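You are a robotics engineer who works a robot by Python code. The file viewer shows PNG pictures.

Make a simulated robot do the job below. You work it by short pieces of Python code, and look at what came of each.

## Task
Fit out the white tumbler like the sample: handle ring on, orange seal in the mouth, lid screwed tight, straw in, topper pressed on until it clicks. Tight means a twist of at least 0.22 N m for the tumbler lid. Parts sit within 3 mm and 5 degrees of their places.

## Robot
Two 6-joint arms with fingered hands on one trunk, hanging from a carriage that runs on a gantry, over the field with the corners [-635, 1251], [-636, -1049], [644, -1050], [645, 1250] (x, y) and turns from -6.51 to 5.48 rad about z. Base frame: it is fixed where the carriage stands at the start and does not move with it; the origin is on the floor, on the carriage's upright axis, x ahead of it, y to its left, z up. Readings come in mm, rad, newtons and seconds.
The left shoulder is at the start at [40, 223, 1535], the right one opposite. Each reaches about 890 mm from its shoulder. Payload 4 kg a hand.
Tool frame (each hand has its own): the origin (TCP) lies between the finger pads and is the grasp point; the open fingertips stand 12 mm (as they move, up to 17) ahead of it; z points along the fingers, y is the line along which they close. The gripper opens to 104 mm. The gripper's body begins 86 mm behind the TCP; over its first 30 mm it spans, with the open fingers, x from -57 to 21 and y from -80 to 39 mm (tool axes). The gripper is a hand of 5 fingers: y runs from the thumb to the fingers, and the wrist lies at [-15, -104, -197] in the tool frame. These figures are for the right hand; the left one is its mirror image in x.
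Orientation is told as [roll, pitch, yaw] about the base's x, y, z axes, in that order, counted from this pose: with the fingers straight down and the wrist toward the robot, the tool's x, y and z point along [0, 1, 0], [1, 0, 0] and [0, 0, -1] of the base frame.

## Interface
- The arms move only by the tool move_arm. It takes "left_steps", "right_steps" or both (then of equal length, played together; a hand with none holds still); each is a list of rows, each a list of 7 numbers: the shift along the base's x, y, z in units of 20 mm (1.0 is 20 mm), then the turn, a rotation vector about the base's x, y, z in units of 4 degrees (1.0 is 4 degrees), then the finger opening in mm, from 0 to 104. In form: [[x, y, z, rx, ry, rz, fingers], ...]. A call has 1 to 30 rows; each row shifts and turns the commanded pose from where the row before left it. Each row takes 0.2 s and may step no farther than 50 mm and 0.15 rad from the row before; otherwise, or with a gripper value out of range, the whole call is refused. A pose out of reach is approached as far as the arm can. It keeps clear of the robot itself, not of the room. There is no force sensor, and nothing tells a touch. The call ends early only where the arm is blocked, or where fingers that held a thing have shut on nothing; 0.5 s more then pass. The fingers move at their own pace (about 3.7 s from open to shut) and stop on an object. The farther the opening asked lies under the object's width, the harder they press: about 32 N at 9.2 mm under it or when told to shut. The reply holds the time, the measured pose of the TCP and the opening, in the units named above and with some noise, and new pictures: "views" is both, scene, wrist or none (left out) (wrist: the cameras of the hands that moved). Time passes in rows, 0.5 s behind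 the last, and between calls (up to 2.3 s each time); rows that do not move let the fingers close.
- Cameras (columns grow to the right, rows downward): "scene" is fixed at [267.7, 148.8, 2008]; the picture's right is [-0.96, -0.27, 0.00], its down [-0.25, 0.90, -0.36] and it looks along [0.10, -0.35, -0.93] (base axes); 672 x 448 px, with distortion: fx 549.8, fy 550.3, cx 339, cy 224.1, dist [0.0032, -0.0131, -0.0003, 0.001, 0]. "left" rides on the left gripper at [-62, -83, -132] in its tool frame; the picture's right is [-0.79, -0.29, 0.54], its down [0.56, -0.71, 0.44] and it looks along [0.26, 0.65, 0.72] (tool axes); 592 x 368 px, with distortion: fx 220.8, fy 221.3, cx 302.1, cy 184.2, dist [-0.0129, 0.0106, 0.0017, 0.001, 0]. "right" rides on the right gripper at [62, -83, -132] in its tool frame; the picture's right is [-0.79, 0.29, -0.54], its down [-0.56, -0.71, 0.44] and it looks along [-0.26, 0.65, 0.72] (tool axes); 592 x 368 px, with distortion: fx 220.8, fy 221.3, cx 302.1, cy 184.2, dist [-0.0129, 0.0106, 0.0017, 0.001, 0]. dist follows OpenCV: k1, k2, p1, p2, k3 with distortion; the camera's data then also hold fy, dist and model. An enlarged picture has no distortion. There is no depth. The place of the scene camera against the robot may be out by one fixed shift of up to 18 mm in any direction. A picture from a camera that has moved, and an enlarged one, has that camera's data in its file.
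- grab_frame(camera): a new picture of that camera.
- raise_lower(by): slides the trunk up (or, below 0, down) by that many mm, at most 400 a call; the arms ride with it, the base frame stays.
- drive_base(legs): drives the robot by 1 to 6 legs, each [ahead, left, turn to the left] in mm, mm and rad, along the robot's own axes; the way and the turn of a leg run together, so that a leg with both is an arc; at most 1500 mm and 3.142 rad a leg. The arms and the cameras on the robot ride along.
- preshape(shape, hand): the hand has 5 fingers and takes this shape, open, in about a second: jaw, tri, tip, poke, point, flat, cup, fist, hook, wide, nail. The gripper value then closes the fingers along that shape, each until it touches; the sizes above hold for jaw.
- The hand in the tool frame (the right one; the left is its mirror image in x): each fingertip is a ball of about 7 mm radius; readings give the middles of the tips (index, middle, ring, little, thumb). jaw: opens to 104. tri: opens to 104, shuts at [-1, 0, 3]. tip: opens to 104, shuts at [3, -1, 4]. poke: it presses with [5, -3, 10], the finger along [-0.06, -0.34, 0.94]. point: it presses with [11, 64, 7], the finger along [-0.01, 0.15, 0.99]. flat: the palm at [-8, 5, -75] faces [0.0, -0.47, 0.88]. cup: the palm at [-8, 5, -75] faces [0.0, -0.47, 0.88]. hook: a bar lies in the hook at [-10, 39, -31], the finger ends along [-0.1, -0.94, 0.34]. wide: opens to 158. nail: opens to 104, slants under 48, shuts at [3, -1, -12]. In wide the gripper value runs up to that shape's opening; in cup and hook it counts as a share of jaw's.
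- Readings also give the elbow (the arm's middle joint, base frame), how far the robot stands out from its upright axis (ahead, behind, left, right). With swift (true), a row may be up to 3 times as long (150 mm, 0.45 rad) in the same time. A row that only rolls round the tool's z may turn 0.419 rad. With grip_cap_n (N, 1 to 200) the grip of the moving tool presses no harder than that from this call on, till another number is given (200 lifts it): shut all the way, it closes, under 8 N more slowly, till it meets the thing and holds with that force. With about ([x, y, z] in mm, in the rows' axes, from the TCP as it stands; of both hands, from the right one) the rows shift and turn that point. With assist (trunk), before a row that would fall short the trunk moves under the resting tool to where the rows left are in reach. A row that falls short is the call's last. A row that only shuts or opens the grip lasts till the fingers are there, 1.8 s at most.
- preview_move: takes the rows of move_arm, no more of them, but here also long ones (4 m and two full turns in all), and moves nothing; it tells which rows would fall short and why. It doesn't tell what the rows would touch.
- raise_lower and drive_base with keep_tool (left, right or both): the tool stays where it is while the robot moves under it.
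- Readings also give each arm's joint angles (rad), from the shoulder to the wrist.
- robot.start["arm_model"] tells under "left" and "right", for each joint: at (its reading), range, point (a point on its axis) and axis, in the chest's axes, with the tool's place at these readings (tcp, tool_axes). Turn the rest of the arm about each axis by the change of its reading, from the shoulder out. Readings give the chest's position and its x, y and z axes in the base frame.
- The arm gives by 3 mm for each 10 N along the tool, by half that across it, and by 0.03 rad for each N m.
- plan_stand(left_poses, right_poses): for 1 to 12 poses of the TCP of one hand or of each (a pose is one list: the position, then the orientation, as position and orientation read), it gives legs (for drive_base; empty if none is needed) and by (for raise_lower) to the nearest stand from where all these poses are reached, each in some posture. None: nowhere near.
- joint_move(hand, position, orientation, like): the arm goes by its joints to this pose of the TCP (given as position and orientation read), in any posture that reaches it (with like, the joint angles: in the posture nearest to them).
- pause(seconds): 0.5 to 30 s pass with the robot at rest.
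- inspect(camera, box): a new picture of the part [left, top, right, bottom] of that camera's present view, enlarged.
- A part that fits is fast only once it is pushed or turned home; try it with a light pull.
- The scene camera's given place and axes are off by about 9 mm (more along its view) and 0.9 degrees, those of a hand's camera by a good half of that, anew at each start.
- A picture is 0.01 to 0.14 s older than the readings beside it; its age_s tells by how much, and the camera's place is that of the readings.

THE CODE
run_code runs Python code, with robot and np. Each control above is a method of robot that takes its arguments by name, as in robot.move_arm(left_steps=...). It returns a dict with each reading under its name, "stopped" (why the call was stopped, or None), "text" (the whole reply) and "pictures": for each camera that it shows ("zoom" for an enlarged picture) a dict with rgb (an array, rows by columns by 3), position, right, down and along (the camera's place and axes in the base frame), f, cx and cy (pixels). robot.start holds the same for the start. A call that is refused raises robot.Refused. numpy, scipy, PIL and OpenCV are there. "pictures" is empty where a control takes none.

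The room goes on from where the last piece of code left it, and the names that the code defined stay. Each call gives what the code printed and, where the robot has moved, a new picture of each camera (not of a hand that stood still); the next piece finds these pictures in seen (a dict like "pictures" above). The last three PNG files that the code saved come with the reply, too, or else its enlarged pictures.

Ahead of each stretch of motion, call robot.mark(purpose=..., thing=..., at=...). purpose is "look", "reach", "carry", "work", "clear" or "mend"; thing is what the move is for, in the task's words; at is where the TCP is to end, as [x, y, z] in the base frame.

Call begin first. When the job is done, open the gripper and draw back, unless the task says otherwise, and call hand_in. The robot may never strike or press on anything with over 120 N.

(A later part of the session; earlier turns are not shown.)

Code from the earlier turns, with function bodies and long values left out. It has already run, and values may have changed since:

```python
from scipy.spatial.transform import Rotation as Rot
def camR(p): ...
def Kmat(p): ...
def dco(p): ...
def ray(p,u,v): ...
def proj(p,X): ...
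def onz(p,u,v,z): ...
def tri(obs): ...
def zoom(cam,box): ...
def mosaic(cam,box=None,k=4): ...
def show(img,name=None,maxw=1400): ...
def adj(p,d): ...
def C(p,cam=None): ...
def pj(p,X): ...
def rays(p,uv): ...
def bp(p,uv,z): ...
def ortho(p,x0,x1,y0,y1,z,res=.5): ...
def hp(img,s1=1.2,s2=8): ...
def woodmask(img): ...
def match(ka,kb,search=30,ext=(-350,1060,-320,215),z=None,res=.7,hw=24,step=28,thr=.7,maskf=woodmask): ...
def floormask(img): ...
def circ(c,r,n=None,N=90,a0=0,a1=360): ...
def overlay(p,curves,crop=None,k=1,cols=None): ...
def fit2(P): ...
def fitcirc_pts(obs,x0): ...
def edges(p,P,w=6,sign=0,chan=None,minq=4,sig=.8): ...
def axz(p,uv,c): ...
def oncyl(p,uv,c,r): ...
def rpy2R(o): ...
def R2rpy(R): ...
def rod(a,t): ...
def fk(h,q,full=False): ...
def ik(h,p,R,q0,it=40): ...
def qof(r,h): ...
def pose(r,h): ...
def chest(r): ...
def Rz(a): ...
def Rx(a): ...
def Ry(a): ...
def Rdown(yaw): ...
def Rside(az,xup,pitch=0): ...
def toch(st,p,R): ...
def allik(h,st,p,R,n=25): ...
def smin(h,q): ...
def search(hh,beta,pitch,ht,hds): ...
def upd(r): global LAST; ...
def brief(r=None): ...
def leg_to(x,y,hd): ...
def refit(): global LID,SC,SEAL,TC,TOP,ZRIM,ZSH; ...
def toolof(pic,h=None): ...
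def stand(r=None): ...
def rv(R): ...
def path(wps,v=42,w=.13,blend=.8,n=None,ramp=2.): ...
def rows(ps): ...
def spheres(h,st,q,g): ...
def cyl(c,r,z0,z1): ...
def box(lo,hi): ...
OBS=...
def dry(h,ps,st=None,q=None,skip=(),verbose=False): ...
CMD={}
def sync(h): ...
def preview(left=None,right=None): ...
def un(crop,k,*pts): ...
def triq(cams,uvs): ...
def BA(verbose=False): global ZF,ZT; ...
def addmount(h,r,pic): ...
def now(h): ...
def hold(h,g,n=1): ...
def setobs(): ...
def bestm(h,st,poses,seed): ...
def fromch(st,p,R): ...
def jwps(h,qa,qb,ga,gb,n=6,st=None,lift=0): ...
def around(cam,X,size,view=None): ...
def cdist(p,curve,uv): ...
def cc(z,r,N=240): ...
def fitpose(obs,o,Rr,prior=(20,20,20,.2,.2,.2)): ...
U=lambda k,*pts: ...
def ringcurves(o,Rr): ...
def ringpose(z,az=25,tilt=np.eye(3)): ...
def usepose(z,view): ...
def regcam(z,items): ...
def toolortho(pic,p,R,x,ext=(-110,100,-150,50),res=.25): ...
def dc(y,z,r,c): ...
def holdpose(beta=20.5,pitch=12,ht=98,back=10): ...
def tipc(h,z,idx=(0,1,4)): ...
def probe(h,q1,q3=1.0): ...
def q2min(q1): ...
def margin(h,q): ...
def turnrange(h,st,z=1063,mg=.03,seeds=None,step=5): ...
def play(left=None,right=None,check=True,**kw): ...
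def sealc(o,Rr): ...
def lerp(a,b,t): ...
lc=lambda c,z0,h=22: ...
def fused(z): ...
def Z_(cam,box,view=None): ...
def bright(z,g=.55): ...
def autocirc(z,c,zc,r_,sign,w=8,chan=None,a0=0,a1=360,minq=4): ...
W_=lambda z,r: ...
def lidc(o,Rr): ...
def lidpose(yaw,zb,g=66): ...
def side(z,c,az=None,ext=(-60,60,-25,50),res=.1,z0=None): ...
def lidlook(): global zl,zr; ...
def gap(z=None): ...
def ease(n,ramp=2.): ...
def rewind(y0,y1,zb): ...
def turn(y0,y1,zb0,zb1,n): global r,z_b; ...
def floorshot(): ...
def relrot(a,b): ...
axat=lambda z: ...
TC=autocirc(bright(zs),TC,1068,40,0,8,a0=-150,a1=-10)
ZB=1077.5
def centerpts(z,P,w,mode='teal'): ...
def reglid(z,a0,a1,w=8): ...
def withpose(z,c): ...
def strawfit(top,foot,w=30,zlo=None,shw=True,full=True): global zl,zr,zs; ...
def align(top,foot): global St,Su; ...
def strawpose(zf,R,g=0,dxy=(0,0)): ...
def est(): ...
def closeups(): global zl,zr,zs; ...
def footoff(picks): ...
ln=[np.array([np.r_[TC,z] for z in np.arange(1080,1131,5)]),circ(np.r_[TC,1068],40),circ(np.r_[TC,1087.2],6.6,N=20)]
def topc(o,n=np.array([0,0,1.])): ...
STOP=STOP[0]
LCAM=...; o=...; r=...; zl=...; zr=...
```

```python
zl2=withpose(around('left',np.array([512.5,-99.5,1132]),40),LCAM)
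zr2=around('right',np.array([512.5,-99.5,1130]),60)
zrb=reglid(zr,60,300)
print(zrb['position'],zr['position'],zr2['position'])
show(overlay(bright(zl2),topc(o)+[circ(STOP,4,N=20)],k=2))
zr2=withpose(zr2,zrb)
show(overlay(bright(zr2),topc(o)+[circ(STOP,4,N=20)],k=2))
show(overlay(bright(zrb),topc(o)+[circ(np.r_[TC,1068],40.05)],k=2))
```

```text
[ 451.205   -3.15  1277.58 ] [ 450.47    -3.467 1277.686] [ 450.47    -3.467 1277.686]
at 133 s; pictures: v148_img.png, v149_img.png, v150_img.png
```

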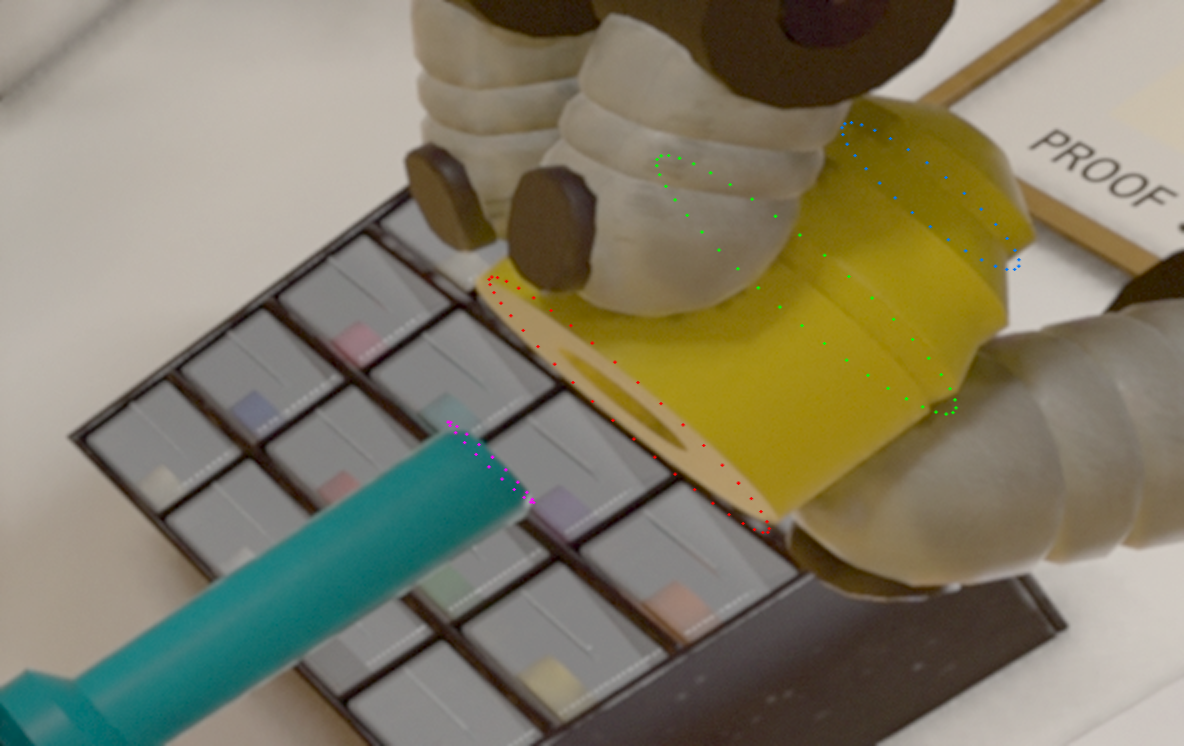

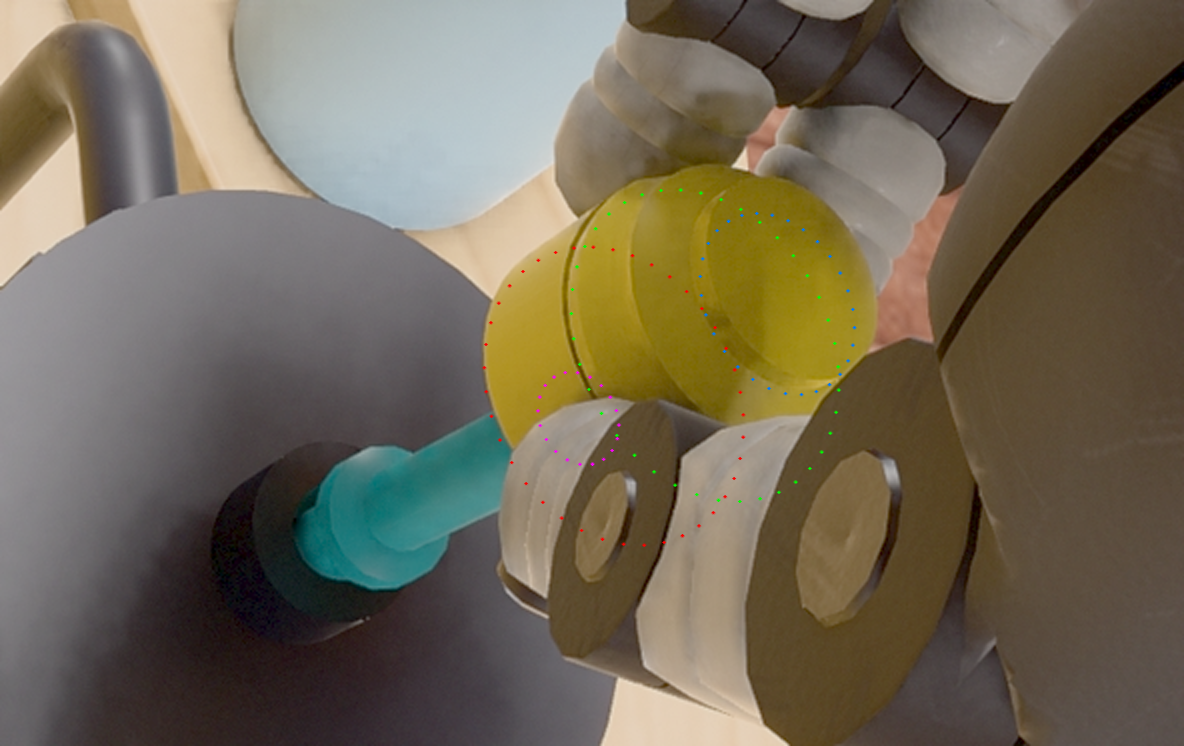

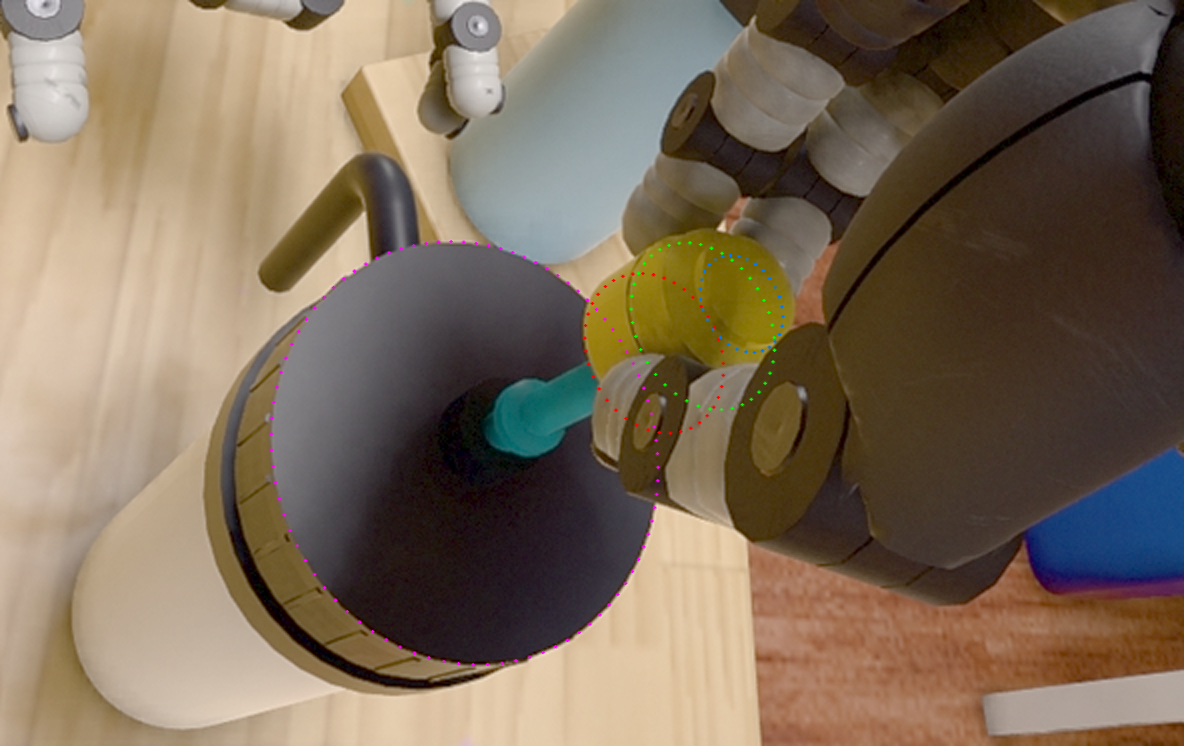

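```python
uvb=U(2,(475,286),(495,277),(520,290),(560,319),(600,350),(650,392),(700,438),(745,481),(776,520),(750,518),(715,497),(660,456),(610,413),(560,372),(520,334),(490,305))
urb=U(2,(510,268),(493,298),(484,345),(487,390),(497,424),(510,447))
url=U(2,(597,207),(578,232),(567,270),(565,310),(574,355),(590,393))
ull=U(2,(782,262),(830,305),(880,354),(918,395),(928,410))
for hh in (12,12.5,13):
    ot,Rt=fitpose([(zl2,cc(0,12.4),uvb),(zr2,cc(0,12.4),urb),(zr2,cc(hh,12.4),url),(zl2,cc(hh,12.4),ull)],o,np.eye(3))
    print(hh,ot,Rt[:,2],np.degrees(np.arccos(Rt[2,2])))
hh=12
ot,Rt=fitpose([(zl2,cc(0,12.4),uvb),(zr2,cc(0,12.4),urb),(zr2,cc(hh,12.4),url),(zl2,cc(hh,12.4),ull)],o,np.eye(3))
nt=Rt[:,2]
tm=lambda ot,nt:[circ(ot,12.4,nt,N=50),circ(ot+nt*hh,12.4,nt,N=50),circ(ot,5.2,nt,N=30),circ(ot+nt*23,8,nt,N=30)]
show(overlay(bright(zl2),tm(ot,nt)+[circ(STOP,4,N=20)],k=2))
show(overlay(bright(zr2),tm(ot,nt)+[circ(STOP,4,N=20)],k=2))
```

```text
fit median 0.11 max 1.38 n 33
12 [ 513.054  -98.408 1131.714] [ 0.028 -0.026  0.999] 2.1853660527047927
fit median 0.14 max 1.9 n 33
12.5 [ 513.018  -98.308 1131.75 ] [ 0.027 -0.021  0.999] 1.9861320932629083
fit median 0.18 max 2.15 n 33
13 [ 512.971  -98.226 1131.836] [ 0.024 -0.012  1.   ] 1.5443099584698365
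fit median 0.11 max 1.38 n 33
at 133 s; pictures: v151_img.png, v152_img.png
```

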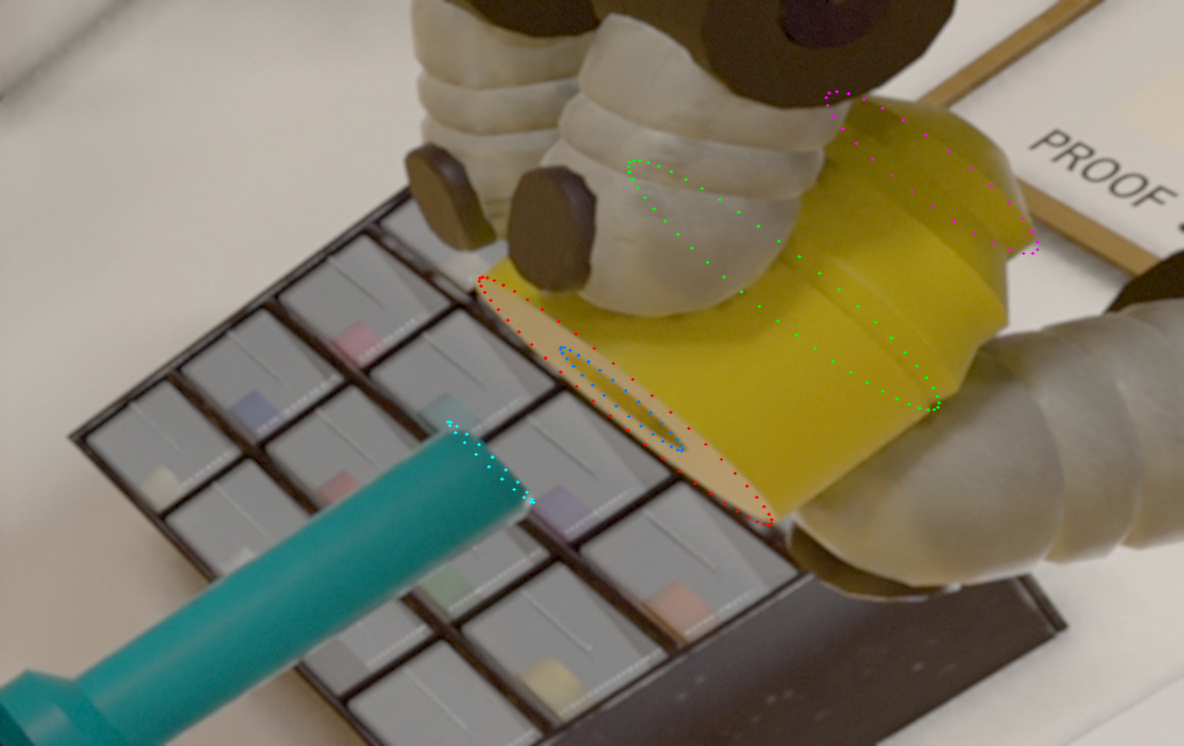

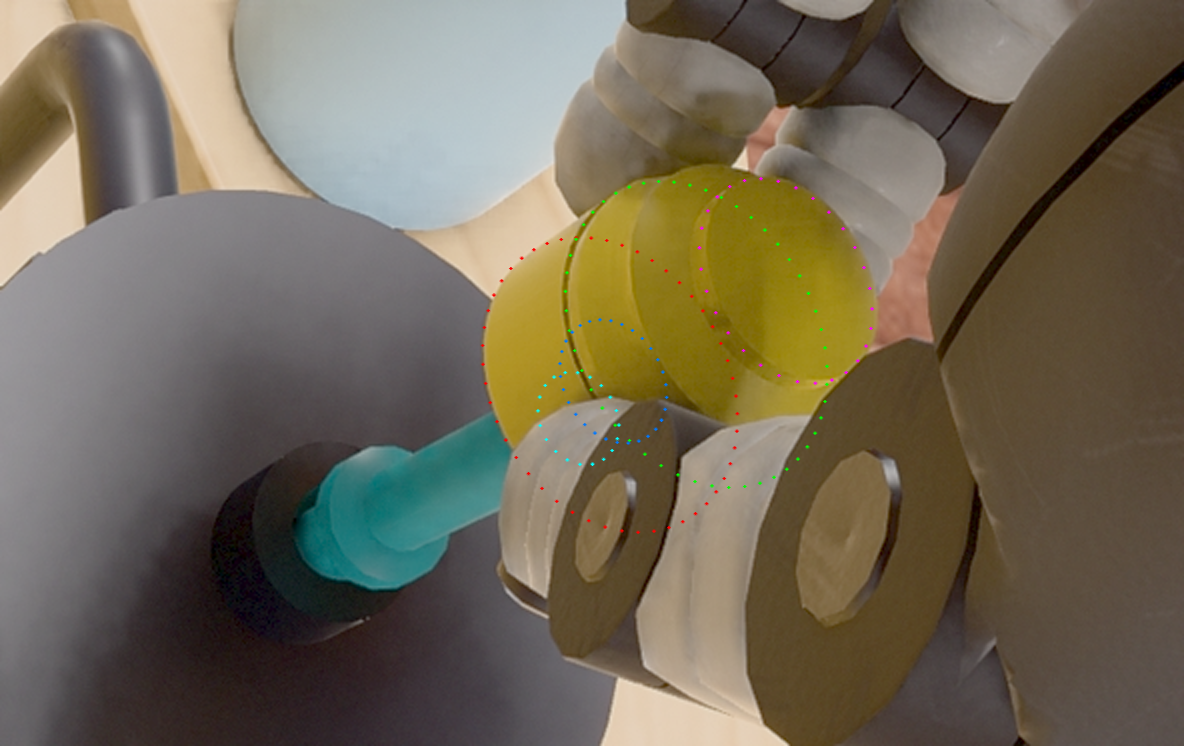

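```python
pm,Rm=now('right')
To=Rm.T@(ot-pm);Tn=Rm.T@nt
print(To,Tn)
def align(a,b):
    a=a/np.linalg.norm(a);b=b/np.linalg.norm(b);v=np.cross(a,b);return Rot.from_rotvec(v/max(np.linalg.norm(v),1e-9)*np.arcsin(np.linalg.norm(v))).as_matrix()
nd=np.array([-.015,-.004,1.])
Rg=align(CMD['right'][1]@Tn,nd)@CMD['right'][1]
pg=STOP+[0,0,1.6]-Rg@To
e=pm-CMD['right'][0]
pg=pg-.6*e*[1,1,0]
print(pg,CMD['right'][0])
robot.mark(purpose='carry',thing='topper',at=pg.tolist())
r=play(right=path([CMD['right'],(pg,Rg,8.)],n=3))
def look2():
    pm,Rm=now('right');o_=pm+Rm@To;n_=Rm@Tn
    zl2=withpose(around('left',np.array([513.5,-100,o_[2]-8]),60),LCAM)
    zw=reglid(around('right',np.array([513,-100,1110]),130),60,300)
    zr2=withpose(around('right',np.array([513,-100,o_[2]-3]),60),zw)
    print('topper',o_,n_)
    return zl2,zr2,o_,n_
zl2,zr2,o_,n_=look2()
show(overlay(bright(zl2),tm(o_,n_)+[circ(STOP,4,N=20)],k=2))
show(overlay(bright(zr2),tm(o_,n_)+[circ(STOP,4,N=20)],k=2))
```

```text
[-0.678  2.267 11.591] [-0.012  0.03  -0.999]
[ 510.99   -99.748 1136.077] [ 511.958  -98.66  1143.496]
right at [ 511.   -98.6 1135.5] err [ 0.04  1.16 -0.59] rot err mrad [ 2.8 -1.1  2.5] open 21.4 q [ 0.688  0.017  1.717  0.435 -1.808 -0.438] tips [[7.3, 16.1, 3.3], [-9.9, 16.8, 3.6], [1.2, -14.1, 1.0]]
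t 133.9 stopped None chest [383.8, 531.2, 1382.0] {}
topper [ 513.346 -100.244 1124.004] [-0.016 -0.007  1.   ]
at 134 s; pictures: scene, right, v153_img.png, v154_img.png
```

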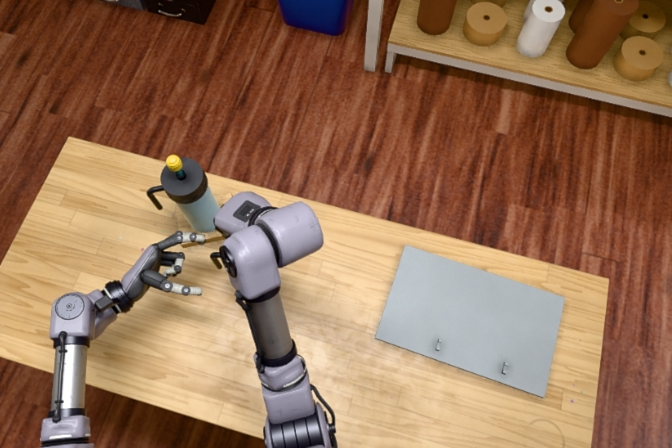

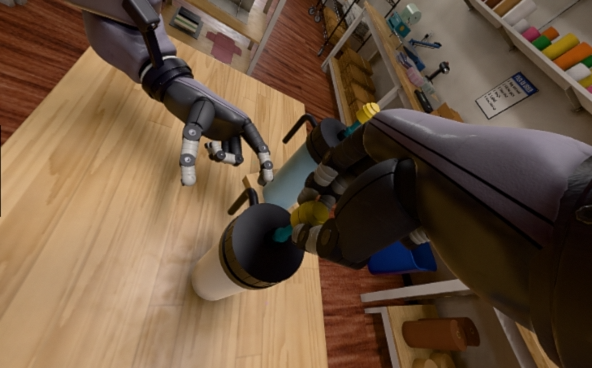

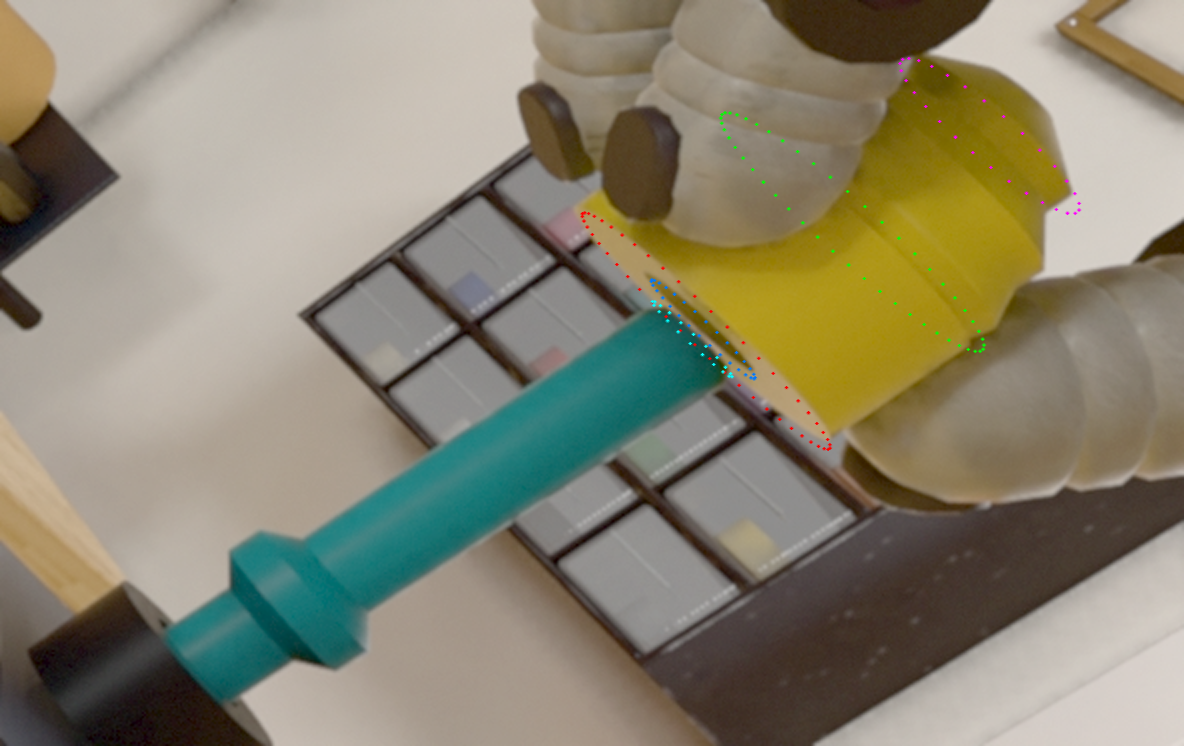

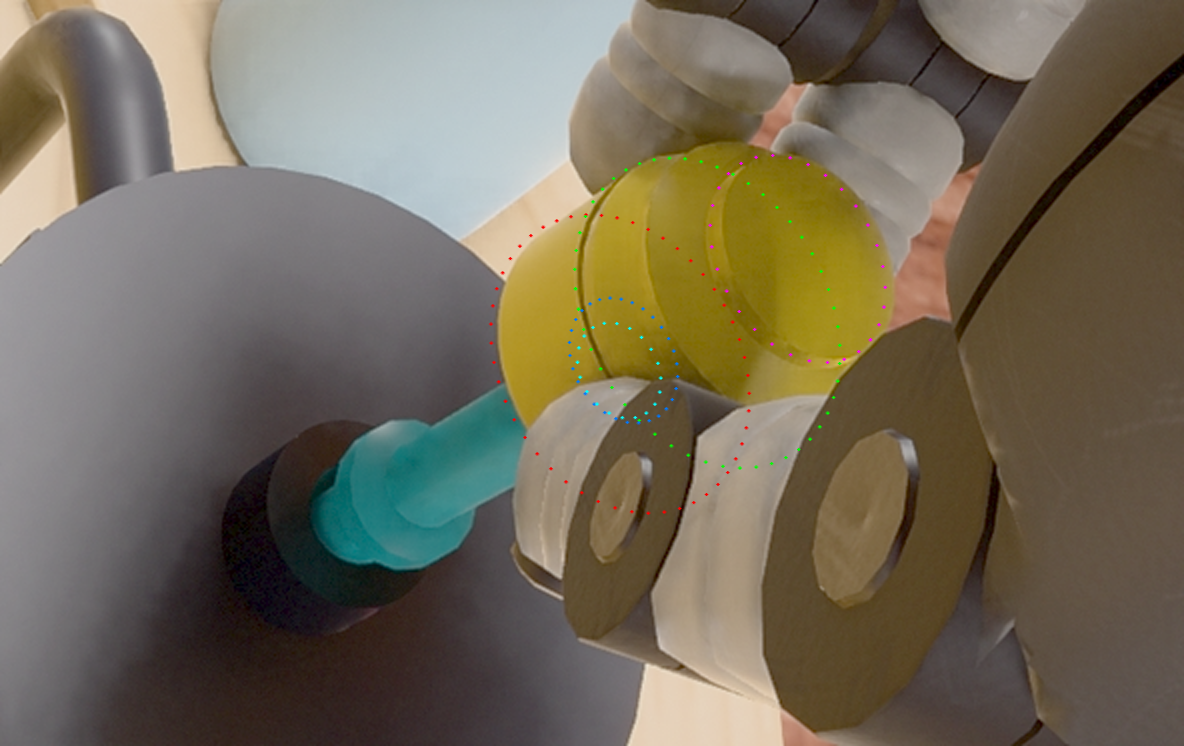

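```python
p0,R0_,g0=CMD['right']
p1=p0+[-.2,.2,-3];p2=p0+[0,.3,-6.5]
robot.mark(purpose='work',thing='topper',at=p2.tolist())
r=play(right=[CMD['right'],(p0+[-.2,.2,-1.2],R0_,8.),(p1,R0_,8.),((p1+p2)/2,R0_,8.),(p2,R0_,8.)],grip_cap_n=32)
zl2,zr2,o_,n_=look2()
show(overlay(bright(zl2),tm(o_,n_)+ln,k=2))
show(overlay(bright(zr2),tm(o_,n_)+[circ(STOP,4,N=20)],k=2))
```

```text
right at [ 510.1  -98.8 1129.1] err [-0.9   0.6  -0.52] rot err mrad [ 3.4 -1.6  1.8] open 18.3 q [ 0.675  0.021  1.716  0.438 -1.796 -0.443] tips [[7.3, 16.1, 3.3], [-9.6, 16.1, 3.5], [0.6, -13.2, 0.7]]
t 134.9 stopped None chest [383.9, 531.1, 1382.0] {}
topper [ 512.407 -100.499 1117.574] [-0.017 -0.007  1.   ]
at 135 s; pictures: scene, right, v155_img.png, v156_img.png
```

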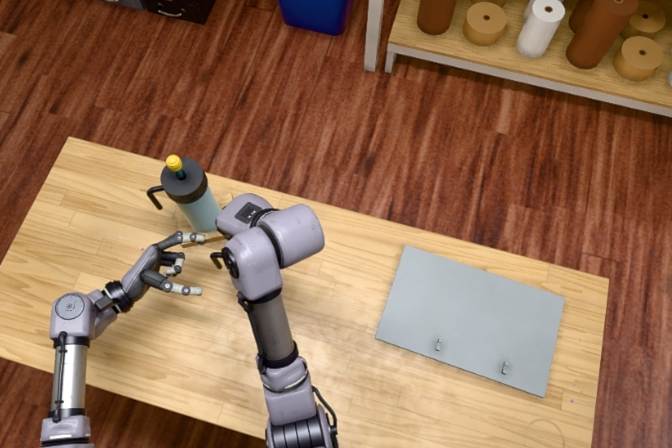

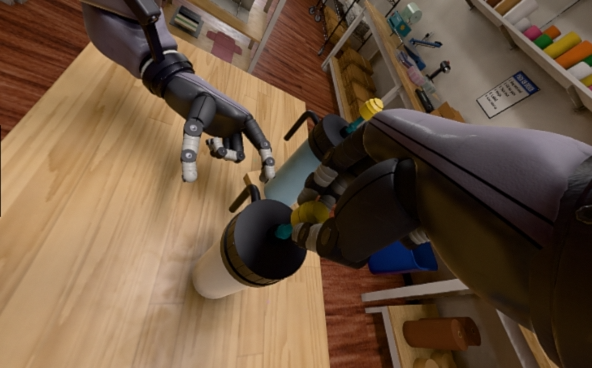

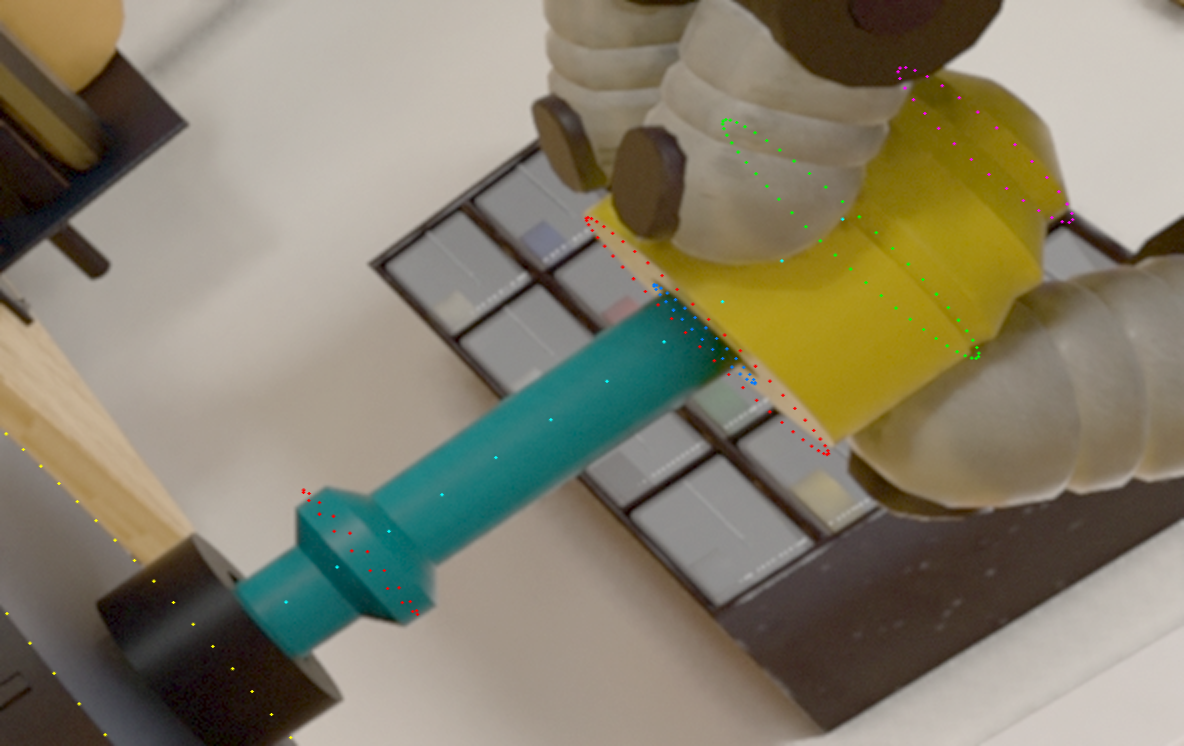

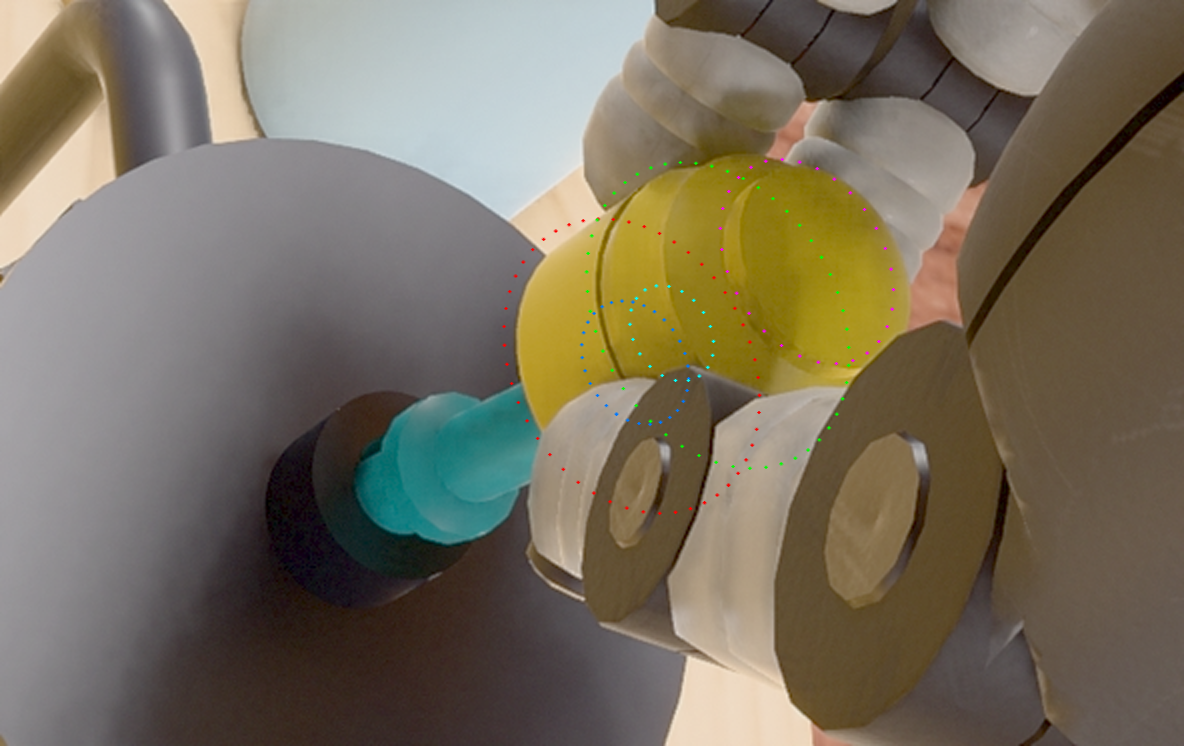

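```python
uvb=U(2,(584,216),(660,272),(720,327),(780,385),(832,443),(800,420),(620,254))
urb=U(2,(545,256),(526,288),(517,330),(520,380),(531,413),(541,430))
url=U(2,(636,194),(614,220),(601,256),(598,295),(606,338),(622,376))
ull=U(2,(858,217),(900,256),(940,300),(966,333),(972,347))
ot,Rt=fitpose([(zl2,cc(0,12.4),uvb),(zr2,cc(0,12.4),urb),(zr2,cc(11.7,12.4),url),(zl2,cc(11.7,12.4),ull)],o_,np.eye(3));nt=Rt[:,2]
print(ot,nt)
pm,Rm=now('right');To=Rm.T@(ot-pm);Tn=Rm.T@nt;print(To,Tn)
hh=11.7
show(overlay(bright(zl2),tm(ot,nt)+ln,k=2))
show(overlay(bright(zr2),tm(ot,nt)+[circ(np.r_[TC,ZB],9),circ(np.r_[TC,ZB],5.2)],k=2))
```

```text
fit median 0.1 max 0.45 n 24
[ 511.54  -101.393 1117.996] [ 0.001 -0.01   1.   ]
[-1.832  1.816 11.148] [-0.007  0.048 -0.999]
at 135 s; pictures: v157_img.png, v158_img.png
```

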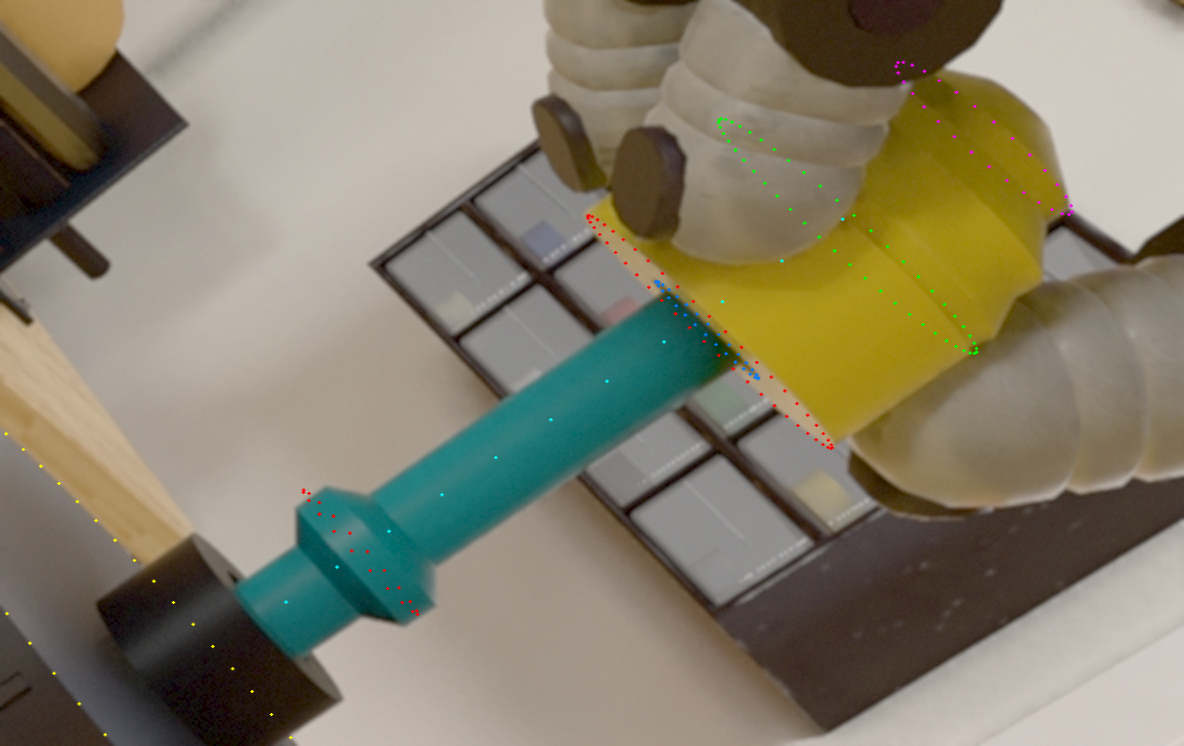

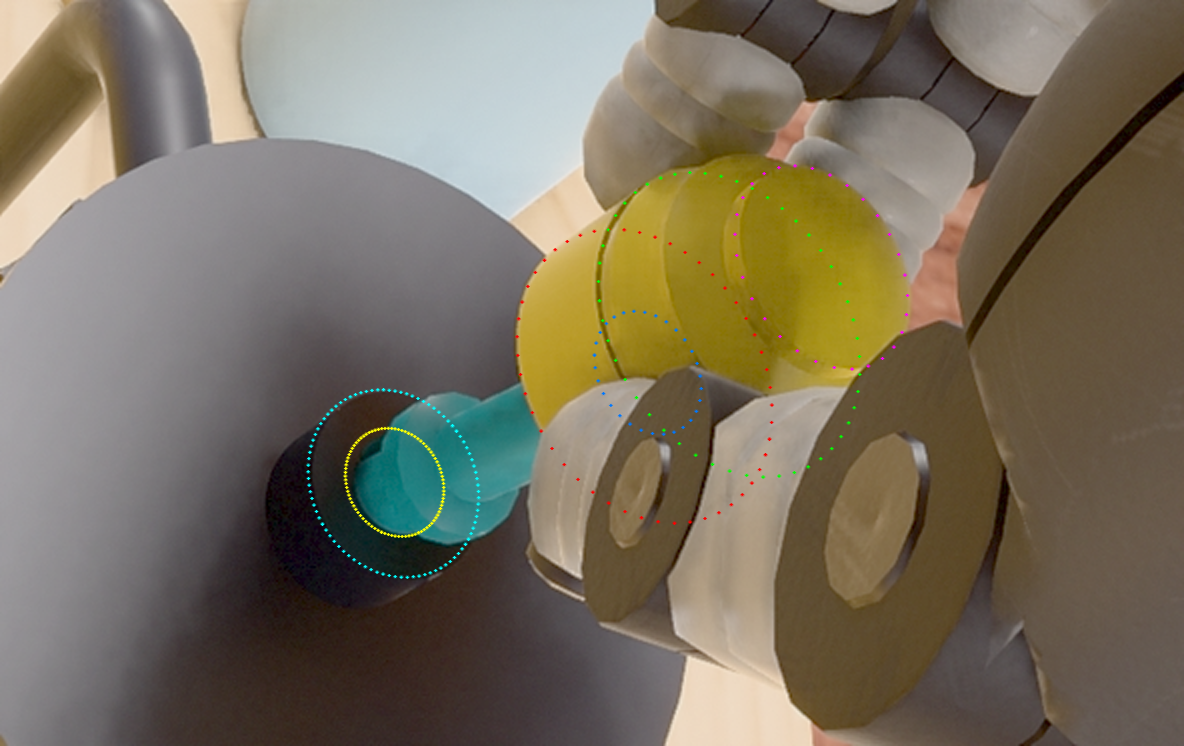

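```python
p0,R0_,g0=CMD['right']
d=np.r_[TC+[-.3,-.2]-ot[:2],0]
dz=1112.3-ot[2]
pe=p0+d+[0,0,dz-3]
robot.mark(purpose='work',thing='topper',at=pe.tolist())
ps=[CMD['right']]+[(p0+d*a+[0,0,b],R0_,8.) for a,b in((.4,-.6),(.85,-1.5),(1,-3),(1,-5),(1,-7),(1,dz-3))]
r=play(right=ps)
zl2,zr2,o_,n_=look2()
show(overlay(bright(zl2),tm(o_,n_)+ln,k=2))
show(overlay(bright(zr2),tm(o_,n_)+[circ(np.r_[TC,ZB],9)],k=2))
```

```text
right at [ 514.   -98.8 1122.5] err [-0.14 -0.63  1.65] rot err mrad [-0.1 -2.3  2.1] open 18.3 q [ 0.665  0.007  1.709  0.421 -1.777 -0.454] tips [[7.3, 16.1, 3.3], [-9.6, 16.1, 3.5], [0.6, -13.2, 0.7]]
t 136.5 stopped None chest [383.9, 530.8, 1382.1] {}
topper [ 515.506 -101.357 1111.485] [ 0.    -0.006  1.   ]
at 137 s; pictures: scene, right, v159_img.png, v160_img.png
```

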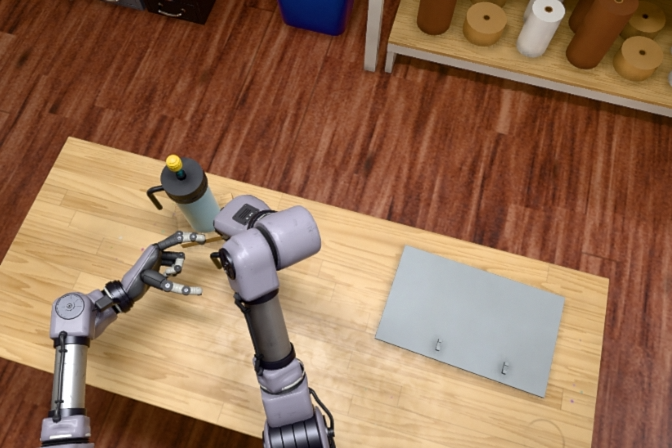

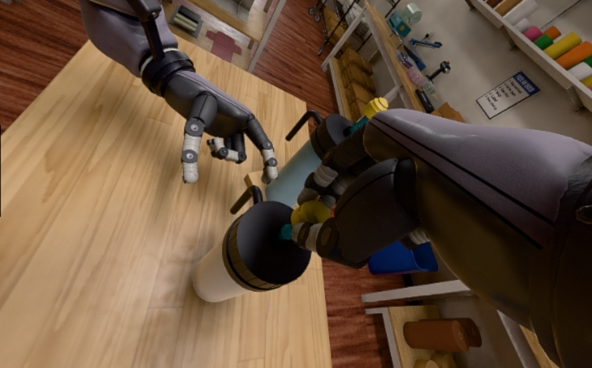

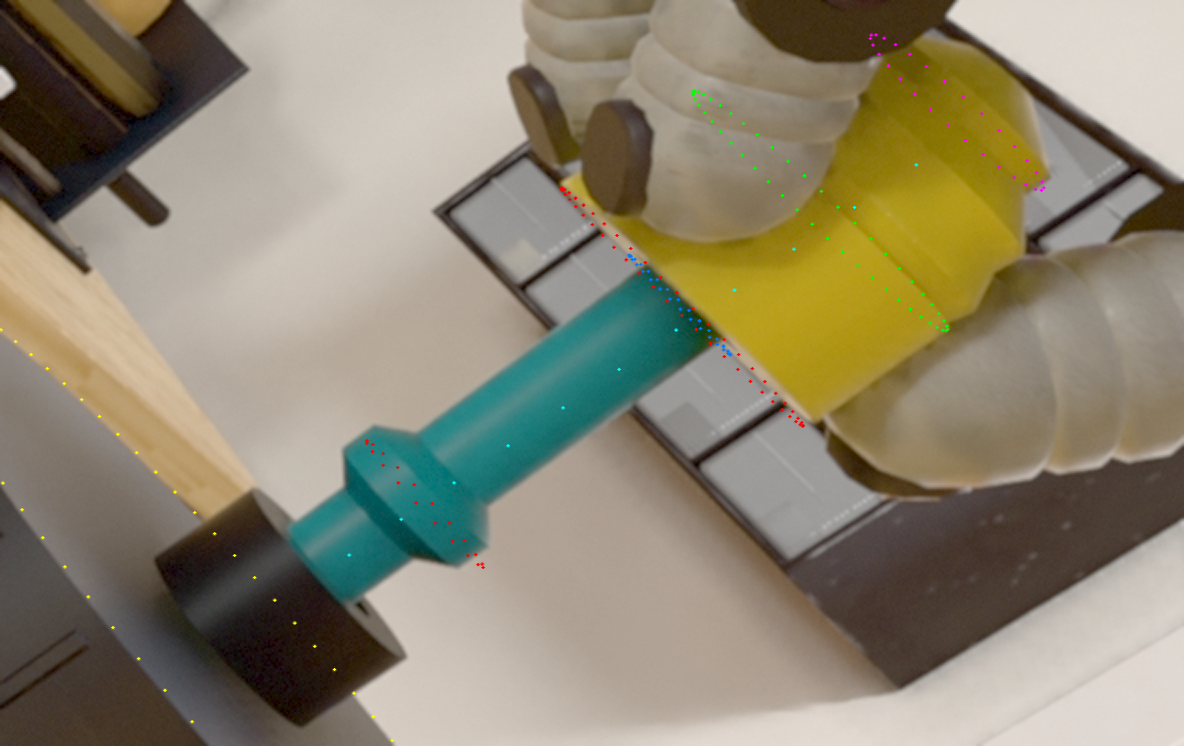

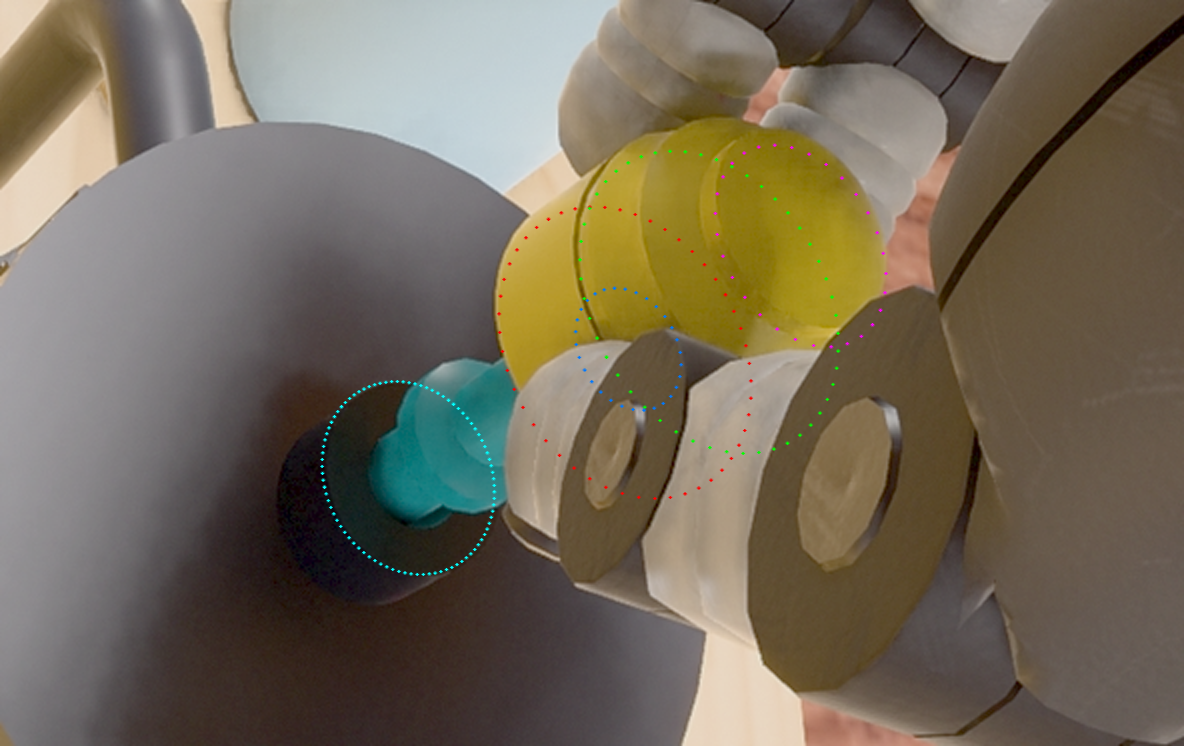

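```python
uvb=U(2,(561,185),(620,236),(680,292),(750,359),(812,420))
urb=U(2,(530,212),(508,244),(497,285),(497,325),(506,362),(518,388))
url=U(2,(608,160),(589,186),(578,222),(576,262),(584,303),(598,338))
ull=U(2,(832,192),(880,237),(920,281),(945,315))
ot,Rt=fitpose([(zl2,cc(0,12.4),uvb),(zr2,cc(0,12.4),urb),(zr2,cc(11.7,12.4),url),(zl2,cc(11.7,12.4),ull)],o_+[1,0,.5],np.eye(3));nt=Rt[:,2]
print(ot,nt)
zA=withpose(around('left',np.array([514.5,-100,1103]),60),LCAM)
p0,R0_,g0=CMD['right']
d=np.r_[(TC-ot[:2])*.6,0];print(d)
pe=p0+d+[0,0,-5]
robot.mark(purpose='work',thing='topper',at=pe.tolist())
r=play(right=[CMD['right']]+[(p0+d*a+[0,0,b],R0_,8.) for a,b in((.6,-1.2),(1,-3.2),(1,-5))])
zl2,zr2,o_,n_=look2()
zB=withpose(around('left',np.array([514.5,-100,1103]),60),LCAM)
show(overlay(bright(zA),[circ(np.r_[TC,1112.3],12.4)]+ln,k=2))
show(overlay(bright(zB),[circ(np.r_[TC,1112.3],12.4)]+ln,k=2))
show(overlay(bright(zr2),tm(np.r_[TC,1112.3],np.array([0,0,1.]))+[circ(np.r_[TC,ZB],9)],k=2))
```

```text
fit median 0.11 max 0.35 n 21
[ 516.401 -100.778 1111.781] [ 0.01  -0.012  1.   ]
[-0.819  0.532  0.   ]
right at [ 514.3  -98.5 1121.9] err [ 0.94 -0.9   6.02] rot err mrad [-3.1 -6.6  1.7] open 18.5 q [ 0.661  0.009  1.712  0.424 -1.773 -0.456] tips [[7.3, 16.1, 3.3], [-9.6, 16.1, 3.5], [0.6, -13.2, 0.7]]
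t 137.3 stopped None chest [383.6, 531.6, 1382.8] {}
topper [ 515.816 -101.135 1110.861] [-0.004 -0.003  1.   ]
at 137 s; pictures: scene, v161_img.png, v162_img.png, v163_img.png
```

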